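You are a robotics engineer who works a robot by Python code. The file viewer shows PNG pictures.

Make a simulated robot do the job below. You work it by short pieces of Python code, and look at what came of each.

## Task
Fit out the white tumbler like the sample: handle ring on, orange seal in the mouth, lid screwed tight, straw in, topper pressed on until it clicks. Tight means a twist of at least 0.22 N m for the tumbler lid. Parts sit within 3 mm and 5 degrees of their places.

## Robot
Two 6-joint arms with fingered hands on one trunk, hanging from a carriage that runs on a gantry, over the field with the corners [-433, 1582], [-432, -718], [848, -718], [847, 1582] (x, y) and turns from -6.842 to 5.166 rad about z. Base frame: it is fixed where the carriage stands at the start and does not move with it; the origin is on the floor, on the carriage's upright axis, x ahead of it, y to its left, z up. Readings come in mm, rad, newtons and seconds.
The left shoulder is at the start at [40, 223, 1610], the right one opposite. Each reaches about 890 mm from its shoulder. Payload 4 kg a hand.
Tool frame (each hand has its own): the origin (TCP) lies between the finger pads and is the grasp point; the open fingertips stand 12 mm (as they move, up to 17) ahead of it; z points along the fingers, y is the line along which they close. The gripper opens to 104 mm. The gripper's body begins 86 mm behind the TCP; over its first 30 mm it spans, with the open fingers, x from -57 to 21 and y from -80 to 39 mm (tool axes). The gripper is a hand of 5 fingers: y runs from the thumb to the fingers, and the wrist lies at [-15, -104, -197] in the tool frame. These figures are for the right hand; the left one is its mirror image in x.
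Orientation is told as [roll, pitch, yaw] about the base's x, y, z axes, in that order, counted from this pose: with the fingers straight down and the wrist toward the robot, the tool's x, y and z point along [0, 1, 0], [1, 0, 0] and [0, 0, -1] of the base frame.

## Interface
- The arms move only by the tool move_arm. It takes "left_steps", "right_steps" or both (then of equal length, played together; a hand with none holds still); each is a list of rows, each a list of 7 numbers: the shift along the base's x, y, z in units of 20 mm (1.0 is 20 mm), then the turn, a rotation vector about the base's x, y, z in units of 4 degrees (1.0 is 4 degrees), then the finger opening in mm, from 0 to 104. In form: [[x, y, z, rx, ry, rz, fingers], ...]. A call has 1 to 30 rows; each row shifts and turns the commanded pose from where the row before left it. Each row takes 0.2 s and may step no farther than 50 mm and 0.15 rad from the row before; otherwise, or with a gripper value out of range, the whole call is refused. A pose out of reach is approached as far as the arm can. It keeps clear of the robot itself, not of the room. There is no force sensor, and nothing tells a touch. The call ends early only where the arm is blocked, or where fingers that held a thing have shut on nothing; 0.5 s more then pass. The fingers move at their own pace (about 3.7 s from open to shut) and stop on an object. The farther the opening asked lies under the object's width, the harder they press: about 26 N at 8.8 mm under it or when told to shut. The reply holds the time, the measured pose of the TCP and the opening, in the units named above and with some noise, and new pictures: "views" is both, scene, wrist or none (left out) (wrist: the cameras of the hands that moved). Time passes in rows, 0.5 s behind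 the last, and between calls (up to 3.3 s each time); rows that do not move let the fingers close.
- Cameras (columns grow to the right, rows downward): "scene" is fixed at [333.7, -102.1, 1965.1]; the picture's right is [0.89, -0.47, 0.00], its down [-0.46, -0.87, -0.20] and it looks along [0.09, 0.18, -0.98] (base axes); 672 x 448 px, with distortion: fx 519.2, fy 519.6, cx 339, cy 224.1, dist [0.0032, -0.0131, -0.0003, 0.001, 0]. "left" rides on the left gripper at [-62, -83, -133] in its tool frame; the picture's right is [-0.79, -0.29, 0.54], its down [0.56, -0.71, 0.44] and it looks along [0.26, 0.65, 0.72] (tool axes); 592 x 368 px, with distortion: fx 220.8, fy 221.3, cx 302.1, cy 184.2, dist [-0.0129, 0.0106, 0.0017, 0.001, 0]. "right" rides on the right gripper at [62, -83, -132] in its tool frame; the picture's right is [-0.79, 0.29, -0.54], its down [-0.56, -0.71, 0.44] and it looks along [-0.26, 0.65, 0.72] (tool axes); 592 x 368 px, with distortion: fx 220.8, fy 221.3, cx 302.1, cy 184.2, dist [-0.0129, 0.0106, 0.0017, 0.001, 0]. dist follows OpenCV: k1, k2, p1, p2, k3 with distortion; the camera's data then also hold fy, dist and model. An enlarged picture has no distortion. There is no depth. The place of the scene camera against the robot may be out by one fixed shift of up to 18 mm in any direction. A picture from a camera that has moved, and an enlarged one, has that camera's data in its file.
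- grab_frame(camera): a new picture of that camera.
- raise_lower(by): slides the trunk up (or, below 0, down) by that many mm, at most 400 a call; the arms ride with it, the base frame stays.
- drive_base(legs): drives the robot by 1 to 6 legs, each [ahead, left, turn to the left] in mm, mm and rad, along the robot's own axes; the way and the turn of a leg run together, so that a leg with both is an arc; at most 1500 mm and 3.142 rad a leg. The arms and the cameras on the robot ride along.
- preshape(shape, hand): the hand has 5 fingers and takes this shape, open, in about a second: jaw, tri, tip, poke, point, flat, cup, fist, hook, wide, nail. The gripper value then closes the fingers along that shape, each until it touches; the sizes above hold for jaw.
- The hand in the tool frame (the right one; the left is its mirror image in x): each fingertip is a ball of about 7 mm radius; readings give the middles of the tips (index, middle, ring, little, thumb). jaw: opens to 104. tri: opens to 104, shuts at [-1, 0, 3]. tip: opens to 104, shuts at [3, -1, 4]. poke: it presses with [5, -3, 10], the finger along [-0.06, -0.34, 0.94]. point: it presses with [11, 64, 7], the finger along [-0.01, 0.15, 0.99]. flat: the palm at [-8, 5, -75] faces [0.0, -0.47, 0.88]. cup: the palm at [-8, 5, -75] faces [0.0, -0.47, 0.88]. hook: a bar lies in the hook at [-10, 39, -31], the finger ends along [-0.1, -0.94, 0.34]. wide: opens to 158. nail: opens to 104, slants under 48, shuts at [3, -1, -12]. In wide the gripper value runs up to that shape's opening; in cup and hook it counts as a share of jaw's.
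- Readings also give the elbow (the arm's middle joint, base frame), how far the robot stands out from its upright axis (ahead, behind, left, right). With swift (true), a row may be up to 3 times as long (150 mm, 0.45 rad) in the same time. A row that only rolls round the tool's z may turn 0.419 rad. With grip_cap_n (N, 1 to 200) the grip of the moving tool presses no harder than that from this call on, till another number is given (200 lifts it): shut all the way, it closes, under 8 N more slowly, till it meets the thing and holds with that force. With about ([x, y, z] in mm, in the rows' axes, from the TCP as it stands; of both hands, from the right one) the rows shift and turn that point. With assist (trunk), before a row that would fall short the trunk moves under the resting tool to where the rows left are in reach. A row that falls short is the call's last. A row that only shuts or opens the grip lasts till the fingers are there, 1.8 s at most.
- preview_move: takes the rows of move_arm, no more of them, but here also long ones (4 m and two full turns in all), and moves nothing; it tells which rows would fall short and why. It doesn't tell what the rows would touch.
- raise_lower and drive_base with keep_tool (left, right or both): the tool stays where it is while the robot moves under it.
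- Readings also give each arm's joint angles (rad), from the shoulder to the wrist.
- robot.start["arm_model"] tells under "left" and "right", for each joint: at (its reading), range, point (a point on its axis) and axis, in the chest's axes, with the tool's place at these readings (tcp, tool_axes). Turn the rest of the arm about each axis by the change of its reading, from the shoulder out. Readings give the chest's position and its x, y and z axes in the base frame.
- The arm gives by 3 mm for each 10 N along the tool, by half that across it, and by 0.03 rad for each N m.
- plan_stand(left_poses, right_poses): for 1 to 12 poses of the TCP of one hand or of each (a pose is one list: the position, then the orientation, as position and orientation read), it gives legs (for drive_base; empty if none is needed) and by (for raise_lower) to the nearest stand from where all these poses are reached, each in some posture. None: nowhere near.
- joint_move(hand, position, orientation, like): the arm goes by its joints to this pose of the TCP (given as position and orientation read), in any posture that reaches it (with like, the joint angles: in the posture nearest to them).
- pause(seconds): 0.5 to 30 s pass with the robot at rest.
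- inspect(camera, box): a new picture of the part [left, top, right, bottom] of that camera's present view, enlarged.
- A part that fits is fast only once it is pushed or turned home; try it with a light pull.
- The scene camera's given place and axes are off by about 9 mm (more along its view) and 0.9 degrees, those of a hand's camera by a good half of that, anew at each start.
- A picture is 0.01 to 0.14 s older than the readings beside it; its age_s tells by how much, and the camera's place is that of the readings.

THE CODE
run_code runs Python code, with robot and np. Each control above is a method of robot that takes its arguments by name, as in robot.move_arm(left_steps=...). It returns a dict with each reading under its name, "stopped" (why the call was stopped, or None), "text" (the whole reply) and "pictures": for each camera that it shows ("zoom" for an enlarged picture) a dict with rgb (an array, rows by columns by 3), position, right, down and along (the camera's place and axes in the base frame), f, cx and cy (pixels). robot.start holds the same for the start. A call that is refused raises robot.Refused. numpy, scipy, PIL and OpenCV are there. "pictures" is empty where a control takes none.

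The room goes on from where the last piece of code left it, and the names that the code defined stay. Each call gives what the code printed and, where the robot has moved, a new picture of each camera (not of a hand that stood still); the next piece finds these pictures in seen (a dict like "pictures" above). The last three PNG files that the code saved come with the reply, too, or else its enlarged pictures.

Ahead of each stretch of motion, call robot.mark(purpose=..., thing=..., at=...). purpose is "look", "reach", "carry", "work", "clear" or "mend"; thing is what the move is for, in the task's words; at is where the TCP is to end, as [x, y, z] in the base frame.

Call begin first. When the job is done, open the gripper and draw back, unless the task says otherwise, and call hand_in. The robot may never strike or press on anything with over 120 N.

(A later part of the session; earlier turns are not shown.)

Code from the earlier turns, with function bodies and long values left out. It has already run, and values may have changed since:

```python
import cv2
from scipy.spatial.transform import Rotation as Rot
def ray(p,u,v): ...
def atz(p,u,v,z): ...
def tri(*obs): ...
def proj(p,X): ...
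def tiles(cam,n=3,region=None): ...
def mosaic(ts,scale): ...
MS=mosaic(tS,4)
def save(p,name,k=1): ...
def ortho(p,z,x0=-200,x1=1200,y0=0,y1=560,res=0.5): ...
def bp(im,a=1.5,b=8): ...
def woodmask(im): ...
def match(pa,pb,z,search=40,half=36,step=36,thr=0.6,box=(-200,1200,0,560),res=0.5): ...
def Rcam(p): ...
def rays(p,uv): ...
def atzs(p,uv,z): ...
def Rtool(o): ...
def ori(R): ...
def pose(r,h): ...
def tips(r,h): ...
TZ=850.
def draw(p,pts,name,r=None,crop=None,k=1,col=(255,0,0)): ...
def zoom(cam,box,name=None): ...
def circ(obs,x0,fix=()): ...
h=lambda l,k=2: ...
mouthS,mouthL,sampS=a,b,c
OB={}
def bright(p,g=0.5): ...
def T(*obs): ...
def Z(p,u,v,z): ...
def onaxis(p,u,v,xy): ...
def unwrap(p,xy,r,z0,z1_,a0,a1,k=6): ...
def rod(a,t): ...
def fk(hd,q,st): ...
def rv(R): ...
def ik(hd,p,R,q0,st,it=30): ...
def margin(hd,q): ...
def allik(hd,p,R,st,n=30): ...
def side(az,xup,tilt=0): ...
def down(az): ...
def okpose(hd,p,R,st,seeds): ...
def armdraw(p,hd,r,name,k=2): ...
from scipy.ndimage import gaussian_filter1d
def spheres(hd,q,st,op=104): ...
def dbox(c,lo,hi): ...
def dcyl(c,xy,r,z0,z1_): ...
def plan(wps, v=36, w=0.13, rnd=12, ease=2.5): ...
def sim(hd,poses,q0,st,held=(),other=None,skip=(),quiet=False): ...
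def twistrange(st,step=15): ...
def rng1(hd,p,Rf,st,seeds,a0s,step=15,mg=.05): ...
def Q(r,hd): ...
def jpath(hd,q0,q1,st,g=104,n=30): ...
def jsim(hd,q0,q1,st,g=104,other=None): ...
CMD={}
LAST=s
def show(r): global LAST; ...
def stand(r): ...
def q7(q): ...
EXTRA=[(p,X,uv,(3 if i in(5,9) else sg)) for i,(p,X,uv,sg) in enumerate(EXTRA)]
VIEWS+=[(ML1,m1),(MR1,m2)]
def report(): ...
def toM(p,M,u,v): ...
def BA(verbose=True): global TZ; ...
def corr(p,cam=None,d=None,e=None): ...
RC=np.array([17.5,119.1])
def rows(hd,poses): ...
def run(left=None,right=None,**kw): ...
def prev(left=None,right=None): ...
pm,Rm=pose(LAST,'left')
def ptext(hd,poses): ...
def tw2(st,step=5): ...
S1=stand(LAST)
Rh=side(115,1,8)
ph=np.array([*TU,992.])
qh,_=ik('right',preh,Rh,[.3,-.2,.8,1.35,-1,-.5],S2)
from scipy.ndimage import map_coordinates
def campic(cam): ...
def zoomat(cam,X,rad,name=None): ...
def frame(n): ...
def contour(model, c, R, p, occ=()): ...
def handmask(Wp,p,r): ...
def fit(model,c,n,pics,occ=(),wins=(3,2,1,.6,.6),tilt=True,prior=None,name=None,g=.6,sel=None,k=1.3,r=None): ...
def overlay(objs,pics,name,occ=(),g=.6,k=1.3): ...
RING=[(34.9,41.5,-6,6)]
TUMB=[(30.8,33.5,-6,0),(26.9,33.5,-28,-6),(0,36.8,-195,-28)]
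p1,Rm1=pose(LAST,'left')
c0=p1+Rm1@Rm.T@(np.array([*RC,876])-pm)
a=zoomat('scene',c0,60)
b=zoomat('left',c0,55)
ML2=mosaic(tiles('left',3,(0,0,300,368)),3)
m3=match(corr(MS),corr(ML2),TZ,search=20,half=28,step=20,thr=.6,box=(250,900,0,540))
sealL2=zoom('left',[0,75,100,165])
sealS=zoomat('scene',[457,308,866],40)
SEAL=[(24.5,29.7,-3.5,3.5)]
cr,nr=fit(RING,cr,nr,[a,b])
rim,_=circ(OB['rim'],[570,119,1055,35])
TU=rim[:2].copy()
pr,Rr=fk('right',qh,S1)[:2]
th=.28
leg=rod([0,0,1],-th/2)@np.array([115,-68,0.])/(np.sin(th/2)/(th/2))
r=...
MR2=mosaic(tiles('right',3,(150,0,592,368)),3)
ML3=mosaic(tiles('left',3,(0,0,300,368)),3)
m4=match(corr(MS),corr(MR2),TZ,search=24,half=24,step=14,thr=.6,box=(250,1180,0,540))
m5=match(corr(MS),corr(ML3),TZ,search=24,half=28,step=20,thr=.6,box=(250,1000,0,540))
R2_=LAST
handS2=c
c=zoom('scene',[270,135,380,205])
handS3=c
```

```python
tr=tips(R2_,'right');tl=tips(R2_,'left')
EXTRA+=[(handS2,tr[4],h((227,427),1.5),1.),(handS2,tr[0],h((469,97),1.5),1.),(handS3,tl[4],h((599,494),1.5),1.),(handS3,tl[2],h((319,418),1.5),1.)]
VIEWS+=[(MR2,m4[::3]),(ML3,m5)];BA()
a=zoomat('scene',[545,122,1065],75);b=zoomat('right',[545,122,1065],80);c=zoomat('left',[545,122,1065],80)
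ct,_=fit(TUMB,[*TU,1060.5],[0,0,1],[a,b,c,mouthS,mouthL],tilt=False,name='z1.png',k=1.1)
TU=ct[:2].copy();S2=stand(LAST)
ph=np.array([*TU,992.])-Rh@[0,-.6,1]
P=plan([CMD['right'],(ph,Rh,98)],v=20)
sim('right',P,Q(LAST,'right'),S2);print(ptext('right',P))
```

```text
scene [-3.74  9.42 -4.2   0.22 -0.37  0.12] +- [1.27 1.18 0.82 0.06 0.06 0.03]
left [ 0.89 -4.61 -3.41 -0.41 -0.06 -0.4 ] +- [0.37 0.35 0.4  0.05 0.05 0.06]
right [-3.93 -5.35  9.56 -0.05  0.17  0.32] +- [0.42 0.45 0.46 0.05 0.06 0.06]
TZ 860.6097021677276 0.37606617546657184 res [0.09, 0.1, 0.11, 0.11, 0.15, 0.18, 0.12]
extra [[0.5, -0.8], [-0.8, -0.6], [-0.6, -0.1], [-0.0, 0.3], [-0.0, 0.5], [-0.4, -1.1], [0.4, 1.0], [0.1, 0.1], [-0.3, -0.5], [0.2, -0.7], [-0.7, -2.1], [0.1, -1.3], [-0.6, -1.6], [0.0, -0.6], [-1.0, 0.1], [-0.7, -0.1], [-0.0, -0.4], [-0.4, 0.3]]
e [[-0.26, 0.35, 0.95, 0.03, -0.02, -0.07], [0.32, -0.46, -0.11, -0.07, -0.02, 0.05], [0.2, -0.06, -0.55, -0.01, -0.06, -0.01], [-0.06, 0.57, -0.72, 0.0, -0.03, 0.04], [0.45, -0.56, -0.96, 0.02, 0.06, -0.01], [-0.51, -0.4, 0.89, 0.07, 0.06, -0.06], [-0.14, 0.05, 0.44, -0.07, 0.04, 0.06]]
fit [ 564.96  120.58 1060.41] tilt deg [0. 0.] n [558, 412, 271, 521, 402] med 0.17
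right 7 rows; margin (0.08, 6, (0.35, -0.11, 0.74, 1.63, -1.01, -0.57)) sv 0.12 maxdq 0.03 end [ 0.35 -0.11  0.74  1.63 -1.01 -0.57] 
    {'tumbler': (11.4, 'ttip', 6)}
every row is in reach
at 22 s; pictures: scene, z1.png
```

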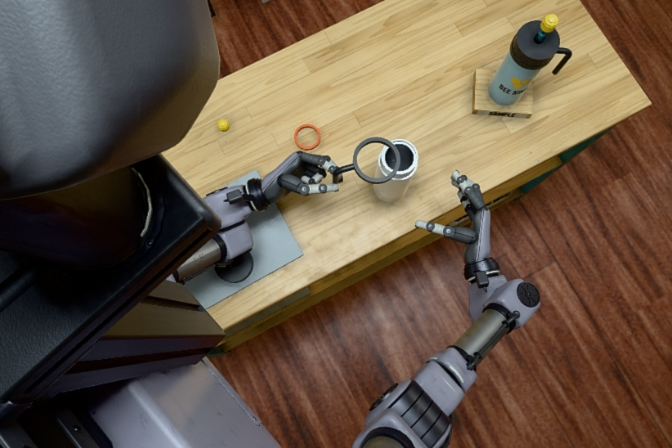

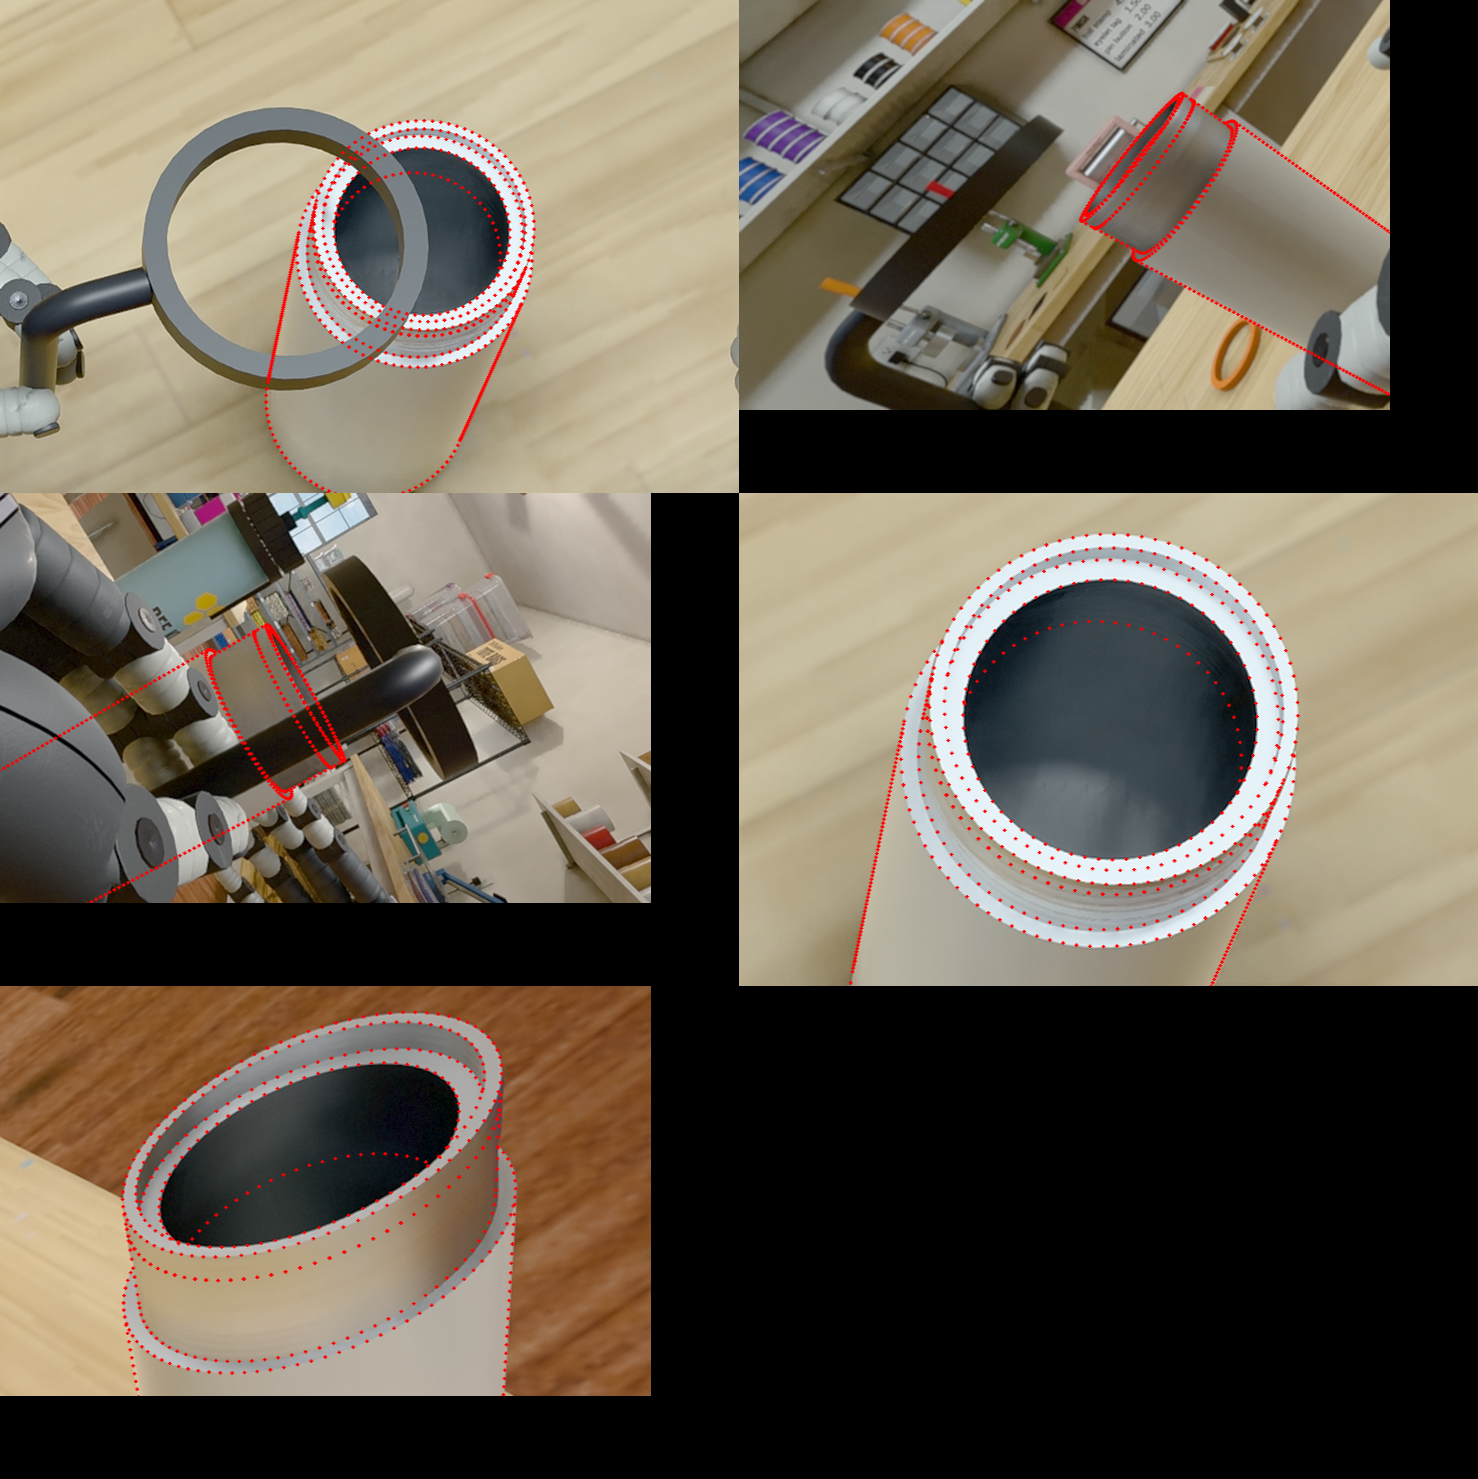

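```python
TUMB=[(30.8,33.5,-28,0),(26.9,30.8,-190,-6),(33.5,36.8,-195,-28)]
r=run(right=P+[(ph,Rh,0)],grip_cap_n=22);print(r['right_fingertips'])
```

```text
t 25.8 stopped None chest [110.5, -71.1, 1536.0] [112.3, -73.1, 0.272]
  left [442.8, 140.4, 1032.1] [-1.692, -0.001, 0.775] open 4.9 q [-0.33 -0.09  1.17 -0.59  0.89  2.  ]
  right [567.8, 120.8, 994.7] [1.434, -0.002, 0.434] open 67.0 q [ 0.35 -0.11  0.76  1.62 -1.   -0.56]
  err right [1.87 0.86 2.56] [ 0.2  -0.04 -0.13] tips [[9.4, 36.4, 4.2], [-9.7, 38.2, 3.5], [-0.4, -44.1, 3.2]]
[[9.4, 36.4, 4.2], [-9.7, 38.2, 3.5], [-29.8, 38.3, 0.2], [-49.2, 35.2, -11.7], [-0.4, -44.1, 3.2]]
at 26 s; pictures: scene, right
```

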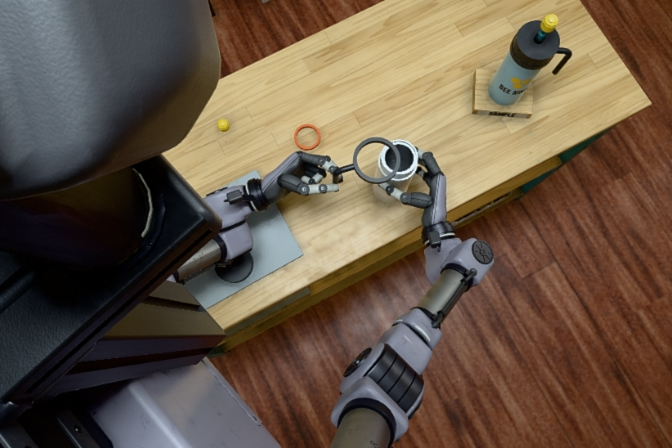

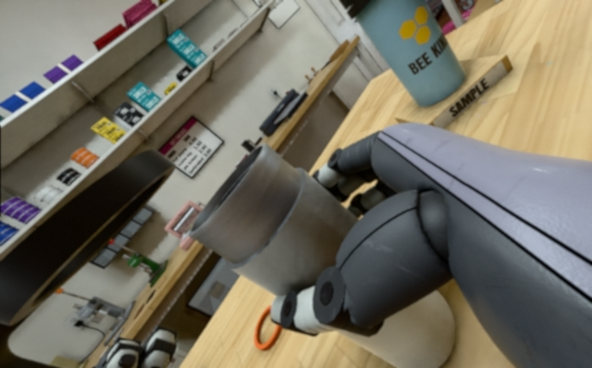

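```python
def three(X,rad,cams=('scene','right','left')): return [zoomat(cm,X,rad) for cm in cams]
pics=three([545,122,1065],75)
p2,Rm2=pose(LAST,'left');c0=p2+Rm2@Rm1.T@(cr-p1)
ct,nt=fit(TUMB,ct,[0,0,1],pics,occ=[(RING,c0,np.eye(3))])
cr2,nr2=fit(RING,c0,[.02,-.01,1],pics,wins=(3,3,2,2,1,1,.6,.6))
overlay([(TUMB,ct,frame(nt)),(RING,cr2,frame(nr2))],pics,'z1.png')
```

```text
fit [ 564.42  119.97 1060.75] tilt deg [0.41 0.31] n [509, 375, 283] med 0.24
fit [ 516.27  124.29 1094.05] tilt deg [ 2.71 -4.23] n [247, 208, 179] med 0.24
at 26 s; pictures: z1.png
```

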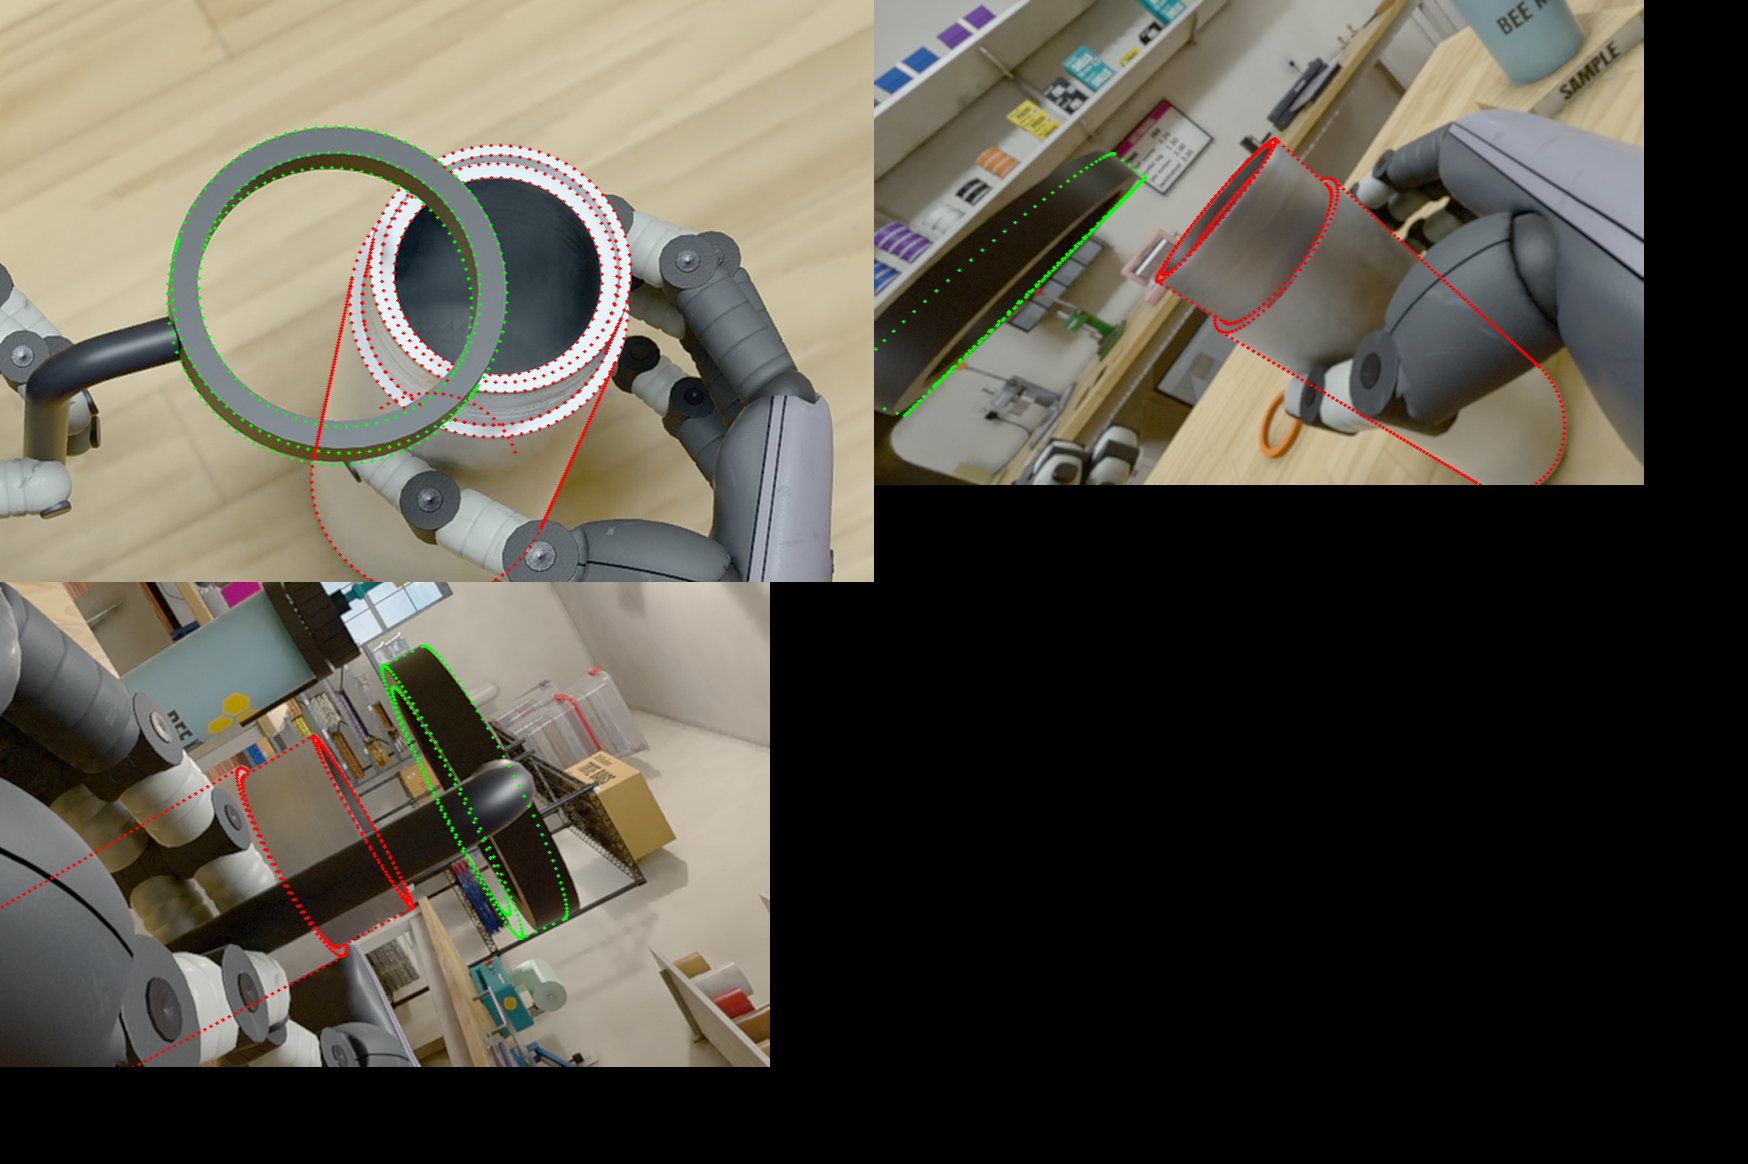

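```python
def edgeims(p0,sig):
    im=cv2.GaussianBlur(np.sqrt(p0['rgb'].astype(np.float32)),(0,0),sig)
    return np.gradient(im,axis=1)*sig,np.gradient(im,axis=0)*sig
def escore(p,G,Wp,Tg):
    uv=proj(p,Wp);t2=proj(p,Wp+.1*Tg)-uv;nn=np.c_[-t2[:,1],t2[:,0]];nn/=np.linalg.norm(nn,axis=1)[:,None]+1e-12
    u=uv[:,0].astype(np.float32)[None];v=uv[:,1].astype(np.float32)[None]
    g=cv2.remap(G[0],u,v,cv2.INTER_LINEAR)[0]*nn[:,:1]+cv2.remap(G[1],u,v,cv2.INTER_LINEAR)[0]*nn[:,1:]
    return np.sqrt(np.linalg.norm(g,axis=1)).mean()
def coarse(model,c,n,pics,occ=(),sp=2.5,sa=2.,sel=None,r=None):
    c=np.array(c,float);R=frame(np.array(n,float));ps=[corr(p) for p in pics];g=np.random.default_rng(0);r=r or LAST
    mu=np.zeros(5);sd=np.r_[np.ones(3)*sp,[np.radians(sa)]*2]
    for it,bl in enumerate((.9,.7,.5,.4,.3,.2)):
        R1=Rot.from_rotvec(R[:,:2]@mu[3:]).as_matrix()@R;C=[]
        for ip,(p,p0) in enumerate(zip(ps,pics)):
            pts,tg=contour(model,c+mu[:3],R1,p,occ);ok=handmask(c+mu[:3]+pts@R1.T,p,r)
            if sel is not None: ok&=sel(pts,ip)
            if ok.sum()>5: C.append((p,edgeims(p0,max(1,bl*p['f']/((c-p['position'])@p['along']))),pts[ok],tg[ok]))
        X=mu+g.normal(size=(500,5))*sd;sc=[]
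        for x in X:
            R2=Rot.from_rotvec(R[:,:2]@x[3:]).as_matrix()@R
            sc.append(sum(escore(p,G,c+x[:3]+pts@R2.T,tg@R2.T) for p,G,pts,tg in C))
        E=X[np.argsort(sc)[-20:]];mu=E[-8:].mean(0);sd=E.std(0)*1.1+1e-9
    return c+mu[:3],(Rot.from_rotvec(R[:,:2]@mu[3:]).as_matrix()@R)[:,2]
def register(p0,model,c,n,occ=(),rng_=2.5,sel=None):
    p0.setdefault('cx0',p0['cx']);p0.setdefault('cy0',p0['cy']);p0['cx']=p0['cx0'];p0['cy']=p0['cy0']
    p=corr(p0);R=frame(np.array(n,float));pts,tg=contour(model,c,R,p,occ);ok=handmask(c+pts@R.T,p,LAST)
    if sel is not None: ok&=sel(pts)
    Wp=c+pts[ok]@R.T;Tg=tg[ok]@R.T
    sc=p['f']/((c-p['position'])@p['along']);best=np.zeros(2)
    for st_,bl,w in((.25,.3,rng_),(.05,.12,.35)):
        G=edgeims(p0,max(1,bl*sc));g=np.arange(-w,w+1e-6,st_)
        best=np.array(max((escore({**p,'cx':p['cx']+(best[0]+a)*sc,'cy':p['cy']+(best[1]+b)*sc},G,Wp,Tg),best[0]+a,best[1]+b) for a in g for b in g)[1:])
    p0['cx']+=best[0]*sc;p0['cy']+=best[1]*sc;print('reg',p0['cam'],best)
UP=np.array([0,0,1.]);top=lambda pts:pts[:,2]>-60
ct,nt=fit(TUMB,[*TU,1060.4],UP,pics[:1],occ=[(RING,c0,np.eye(3))],tilt=False,prior=np.array([0,0,100]))
for p in pics: register(p,TUMB,ct,UP,[(RING,c0,np.eye(3))],sel=top)
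cr2,nr2=fit(RING,*coarse(RING,c0,[.02,-.01,1],pics),pics,wins=(1,.6,.6))
overlay([(TUMB,ct,frame(nt)),(RING,cr2,frame(nr2))],pics,'z1.png')
```

```text
fit [ 564.43  120.01 1060.4 ] tilt deg [0. 0.] n [506] med 0.17
reg scene [-0. -0.]
reg right [-0.2  -0.05]
reg left [ 0.65 -0.7 ]
fit [ 516.04  124.37 1095.39] tilt deg [ 1.86 -0.71] n [289, 218, 222] med 0.18
at 26 s; pictures: z1.png
```

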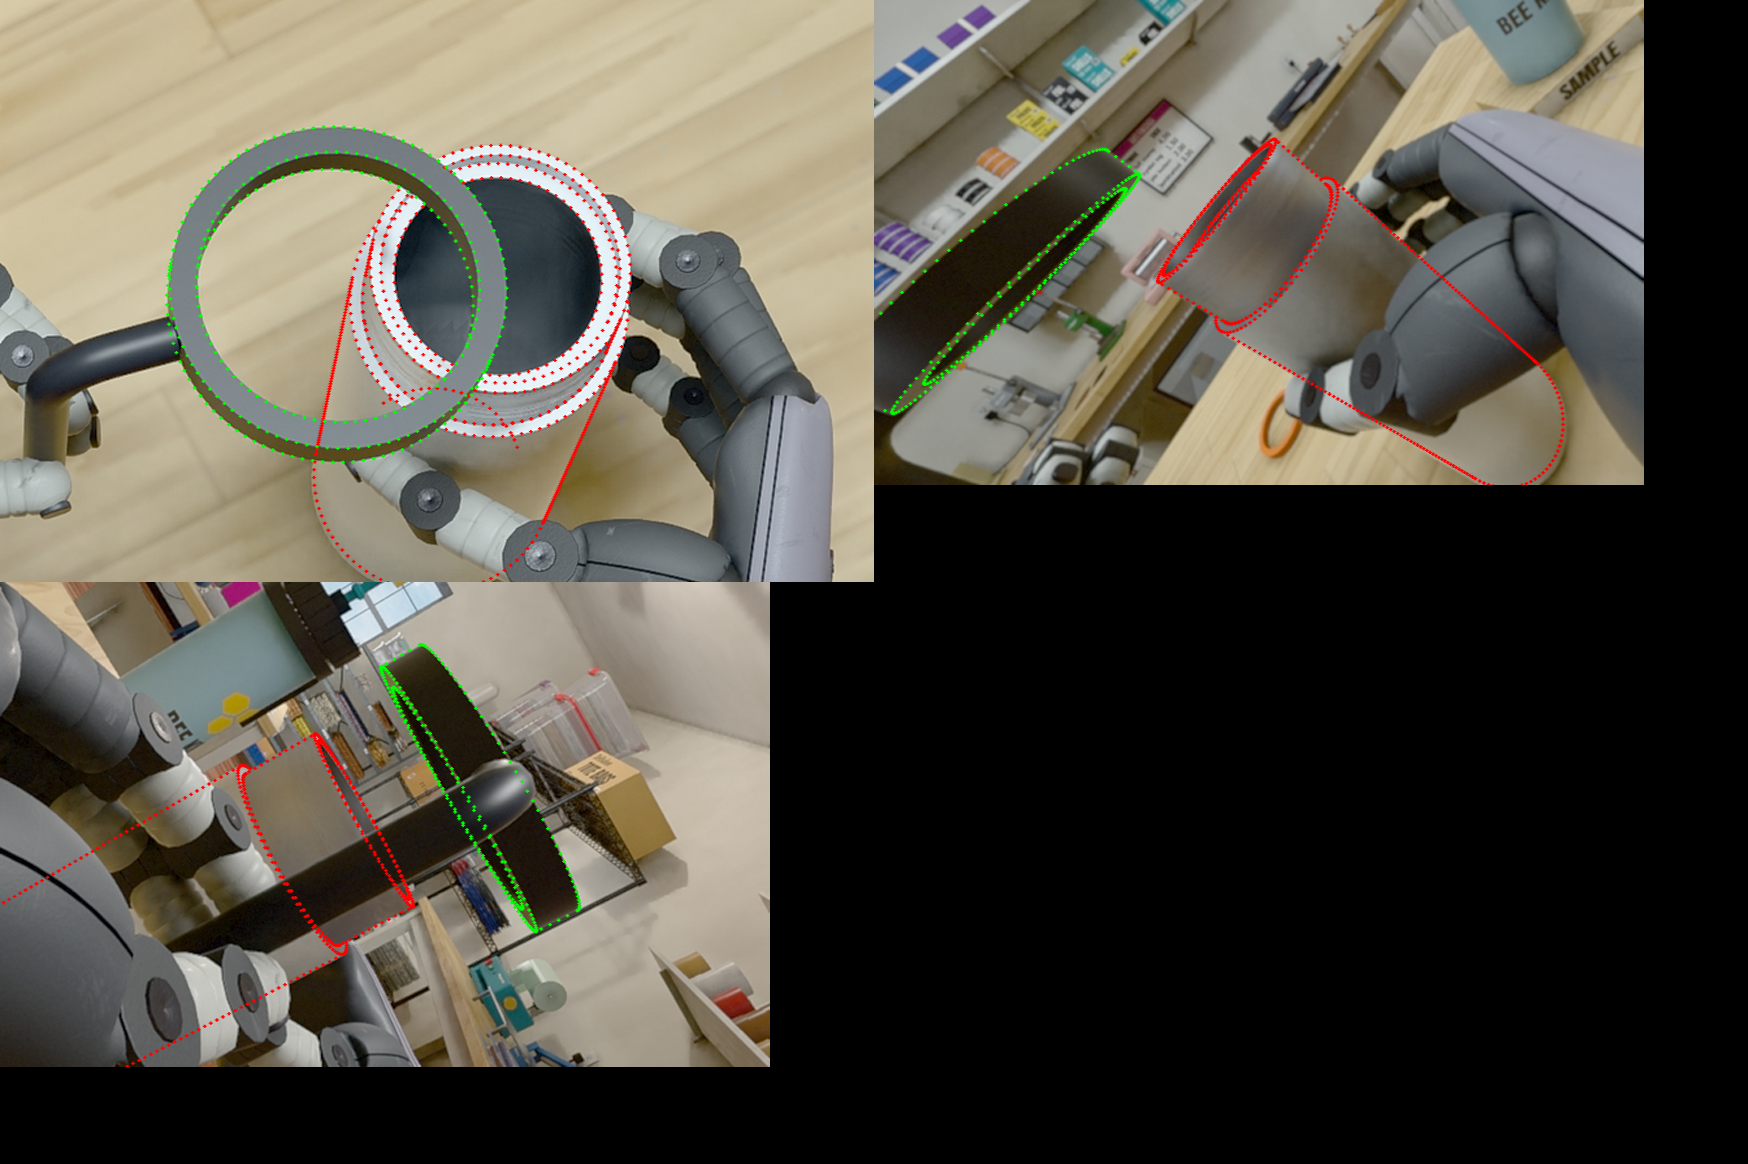

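```python
TU=ct[:2].copy();ZR=1060.4
p0,R0_,_=CMD['left'];d=np.array([*TU,ZR+6+4.5])-cr2
P=plan([CMD['left'],(p0+d+[-3,0,8],R0_,0),(p0+d,R0_,0)],v=14,rnd=4)
qR=Q(LAST,'right');other=spheres('right',qR,S2,67)
sim('left',P+plan([(p0+d,R0_,0),(p0+d-[0,0,31],R0_,0)],v=8),Q(LAST,'left'),S2,other=other);print(ptext('left',P+[(p0+d-[0,0,32],R0_,0)]))
robot.mark(purpose='carry',thing='handle ring',at=(p0+d-[0,0,31]).tolist())
r=run(P)
def measure(model,c0,n0,rad=60,cams=('scene','right','left'),extra=(),name='z1.png',ref=None,sp=1.5,sa=1.5,at=None):
    pics=three(c0 if at is None else at,rad,cams);ref=ref or (TUMB,ct,UP)
    for p in pics: register(p,*ref,[(model,c0,frame(n0))]+list(extra),sel=top)
    occ=[(ref[0],ref[1],frame(ref[2]))]+list(extra)
    c,n=fit(model,*coarse(model,c0,n0,pics,occ,sp,sa),pics,occ,wins=(1,.6,.6))
    print('offset from axis',c-ct)
    overlay([occ[0],(model,c,frame(n))],pics,name,occ=extra);return c,n,pics
cr3,nr3,pics=measure(RING,cr2+d,nr2)
```

```text
left 12 rows; margin (0.08, 4, (-0.16, -0.11, 0.95, -0.57, 0.92, 1.93)) sv 0.2 maxdq 0.06 end [-0.04 -0.1   0.67 -0.49  1.06  1.83] 
    {'table': (15.2, 'wrist2', 11), 'mat': (8.2, 'wrist2', 11), 'tumbler': (22.9, 'mtip', 5), 'lid': (8.7, 'wrist2', 11), 'straw': (19.2, 'wrist', 11), 'other': (28.0, 'mtip/ttip', 6)}
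every row is in reach
t 27.4 stopped None chest [110.6, -71.1, 1535.9] [112.3, -73.0, 0.272]
  left [491.6, 136.4, 1009.4] [-1.694, -0.002, 0.775] open 4.9 q [-0.15 -0.11  0.93 -0.56  0.93  1.92]
  right [568.0, 121.0, 994.7] [1.434, -0.002, 0.434] open 65.9 q [ 0.35 -0.11  0.76  1.62 -1.   -0.56]
  err left [0.4  0.26 1.69] [-0.04 -0.12 -0.  ] tips [[-6.5, 8.7, 4.0], [9.8, 8.7, 3.8], [-0.5, -10.6, 3.1]]
reg scene [-0.1  0.2]
reg right [0.05 0.35]
reg left [1.85 0.25]
fit [ 566.25  120.3  1071.41] tilt deg [ 1.95 -0.68] n [285, 115, 225] med 0.13
offset from axis [ 1.82  0.29 11.01]
at 27 s; pictures: scene, left, z1.png
```

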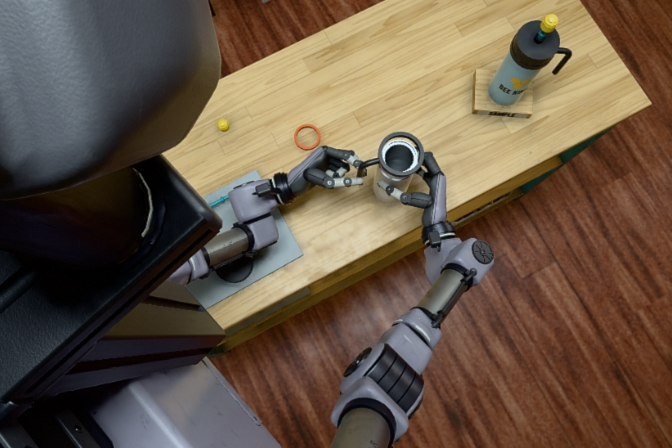

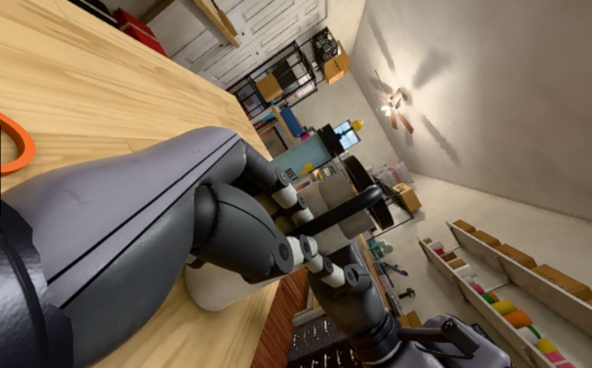

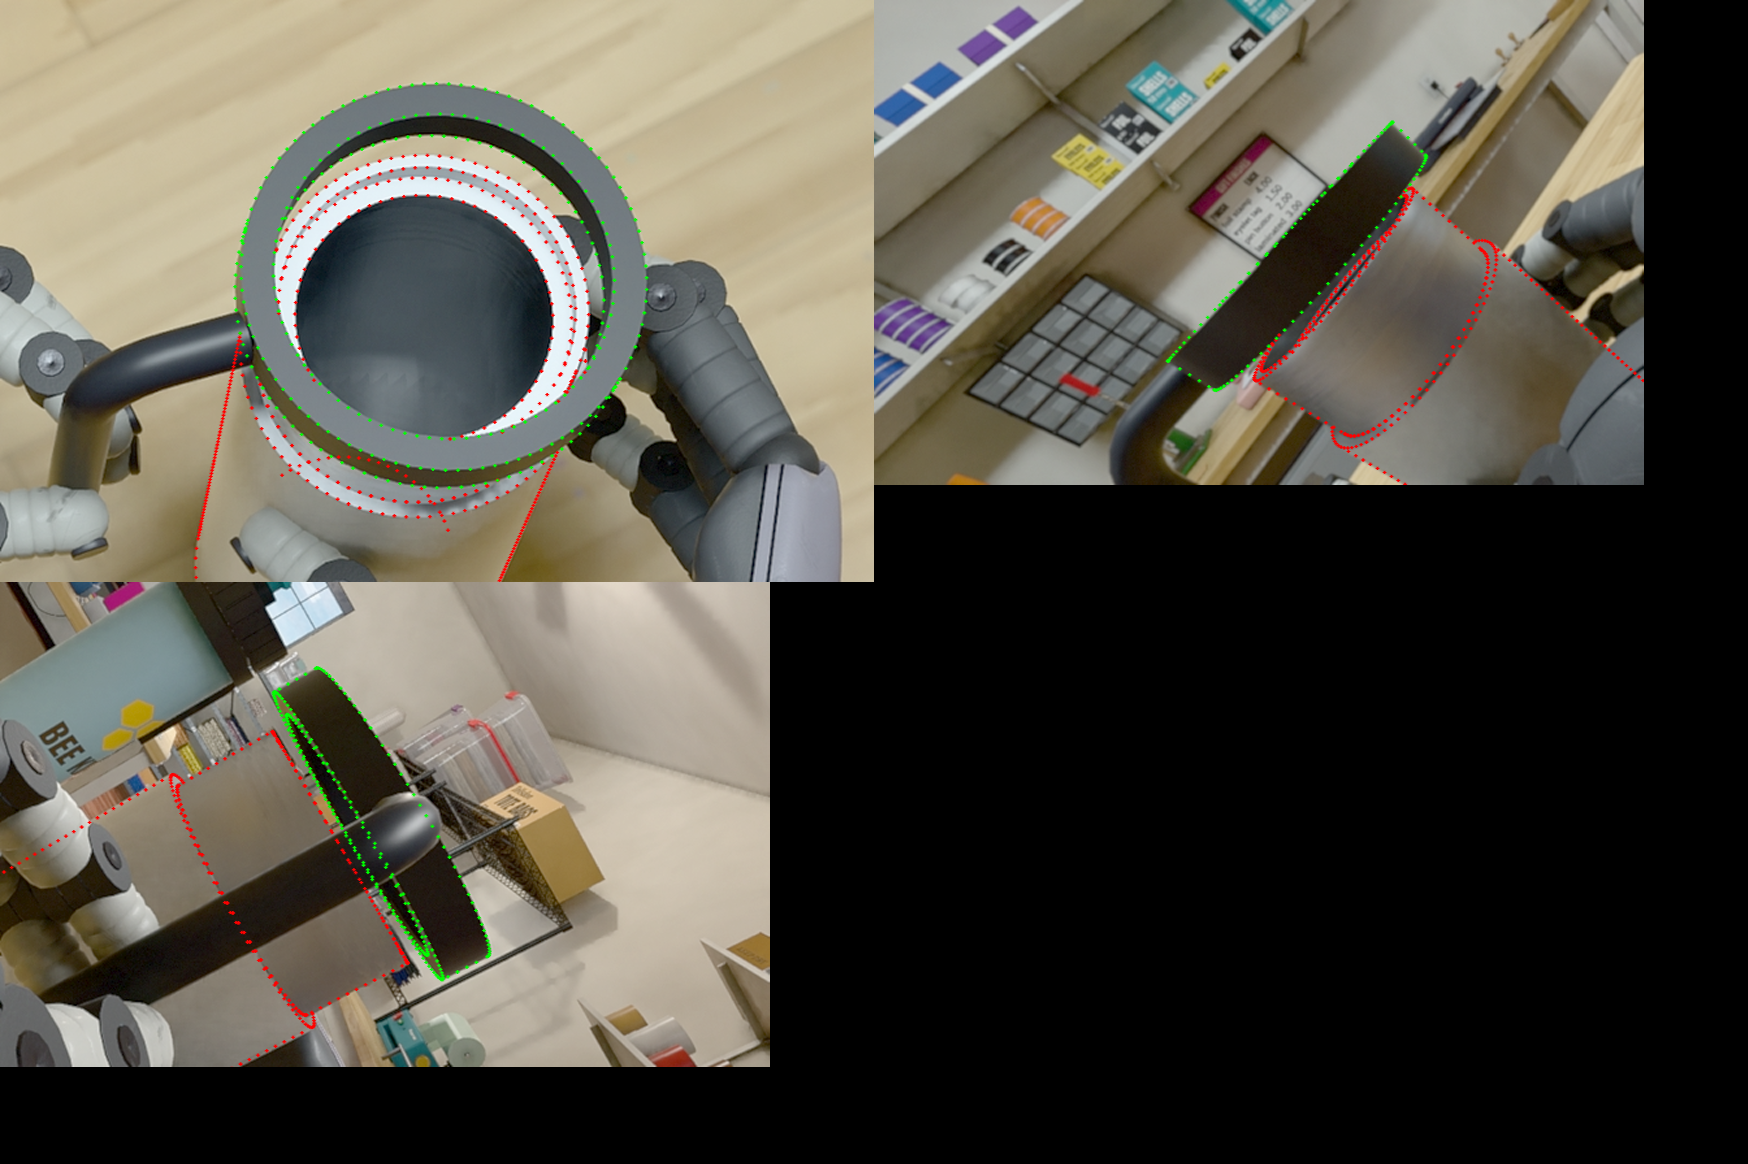

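```python
p0,R0_,_=CMD['left'];d=np.r_[TU-cr3[:2],0]
P=[(p0+d+[0,0,-z_],R0_,0) for z_ in(.7,2,4.5,7.5,10)]
r=run(P)
cr4,nr4,pics=measure(RING,cr3+d-[0,0,10],nr3)
```

```text
t 28.9 stopped None chest [110.6, -71.1, 1536.0] [112.3, -73.1, 0.272]
  left [490.6, 135.9, 999.0] [-1.692, -0.002, 0.775] open 4.9 q [-0.13 -0.11  0.87 -0.54  0.97  1.9 ]
  right [567.9, 120.9, 994.7] [1.434, -0.002, 0.434] open 65.9 q [ 0.35 -0.11  0.76  1.62 -1.   -0.56]
  err left [1.22 0.04 1.29] [ 0.04 -0.04  0.  ] tips [[-6.5, 8.7, 4.0], [9.8, 8.7, 4.1], [-0.5, -10.6, 3.1]]
reg scene [-0.2   0.25]
reg right [0.4 0.7]
reg left [0.65 1.1 ]
fit [ 560.42  120.51 1066.32] tilt deg [-1.26  0.49] n [288, 223, 162] med 0.17
offset from axis [-4.01  0.49  5.92]
at 29 s; pictures: scene, left, z1.png
```

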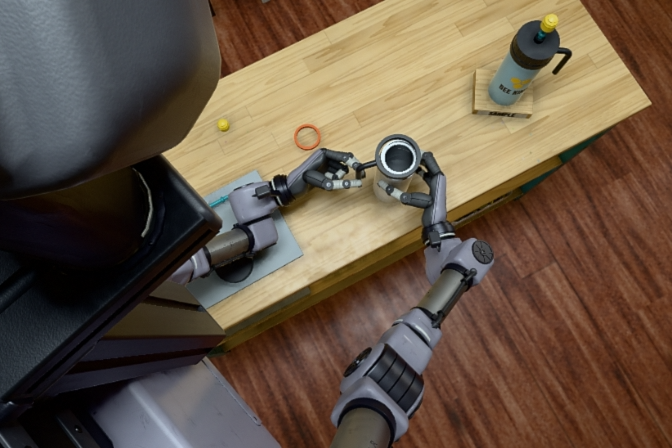

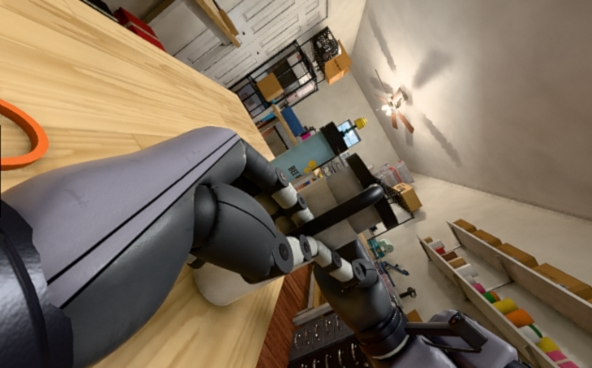

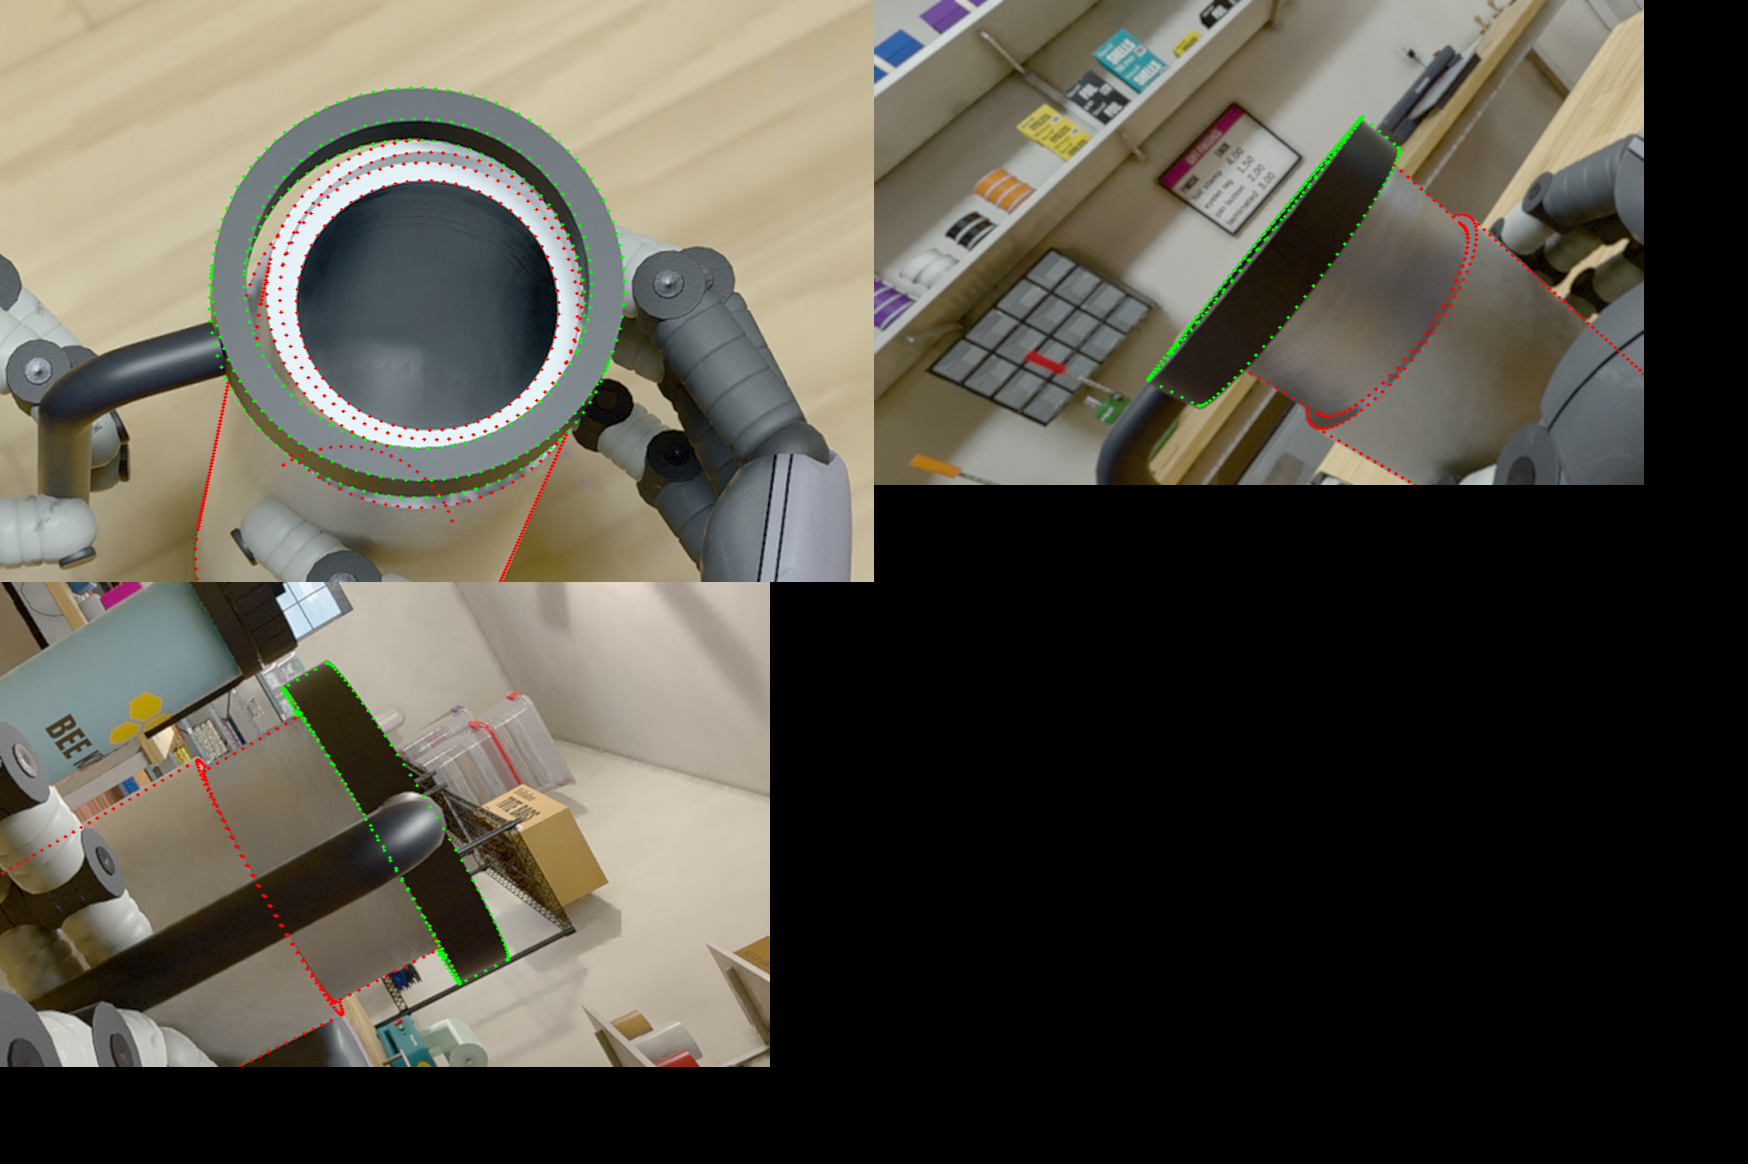

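```python
def radial(p0,c,n,hh,r0,r1,a0=0,a1=360):
    p=corr(p0);R=frame(np.array(n));t=np.radians(np.arange(a0,a1,2));rr=np.arange(r0,r1,.05)
    im=np.sqrt(p0['rgb'].astype(float)).mean(2);pr=[]
    for r_ in rr:
        uv=proj(p,c+np.c_[r_*np.cos(t),r_*np.sin(t),0*t+hh]@R.T);pr.append(map_coordinates(im,[uv[:,1],uv[:,0]],order=1))
    g=np.abs(gaussian_filter1d(np.array(pr),2,axis=0,order=1));return rr[g.argmax(0)]
print('ring inner top',radial(pics[0],cr4,nr4,6,33,36)[::10]);print('ring outer',radial(pics[0],cr4,nr4,6,40.5,43)[::10]);print('neck',radial(mouthS,np.array([564.96,120.58,1060.41]),UP,0,32,35)[::10])
robot.mark(purpose='mend',thing='handle ring',at=(CMD['left'][0]+[4,-.5,2]).tolist())
p0,R0_,_=CMD['left'];d=np.r_[TU-cr4[:2],2.0]
r=run([(p0+d*[.1,.1,.6],R0_,0),(p0+d*[.55,.55,1],R0_,0),(p0+d,R0_,0)])
cr5,nr5,pics=measure(RING,cr4+d,nr4)
```

```text
ring inner top [34.35 34.4  34.35 34.45 34.45 34.35 34.35 34.   34.5  34.45 33.15 34.3  34.7  34.7  34.6  34.5  33.3  34.5 ]
ring outer [41.3  41.35 41.45 41.45 41.35 41.35 41.25 41.3  42.1  41.35 41.4  41.55 41.65 41.55 41.45 41.6  41.55 41.4 ]
neck [33.55 33.5  33.5  33.55 33.5  33.45 33.5  33.4  33.45 33.5  33.45 33.45 33.5  33.45 33.5  33.5  33.45 33.5 ]
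t 29.8 stopped None chest [110.6, -71.1, 1535.9] [112.3, -73.0, 0.272]
  left [493.6, 134.8, 1000.8] [-1.692, -0.002, 0.775] open 4.6 q [-0.12 -0.11  0.87 -0.54  0.96  1.9 ]
  right [568.0, 120.9, 994.7] [1.434, -0.002, 0.434] open 65.9 q [ 0.35 -0.11  0.76  1.62 -1.   -0.56]
  err left [ 0.21 -0.57  1.09] [ 0.04 -0.04  0.  ] tips [[-6.5, 8.7, 4.0], [10.1, 9.1, 3.5], [-0.5, -10.6, 3.1]]
reg scene [-0.   0.1]
reg right [0.45 0.6 ]
reg left [ 0.5  -0.15]
fit [ 565.25  120.04 1065.4 ] tilt deg [0.23 0.13] n [284, 233, 164] med 0.14
offset from axis [0.82 0.03 5.  ]
at 30 s; pictures: scene, left, z1.png
```

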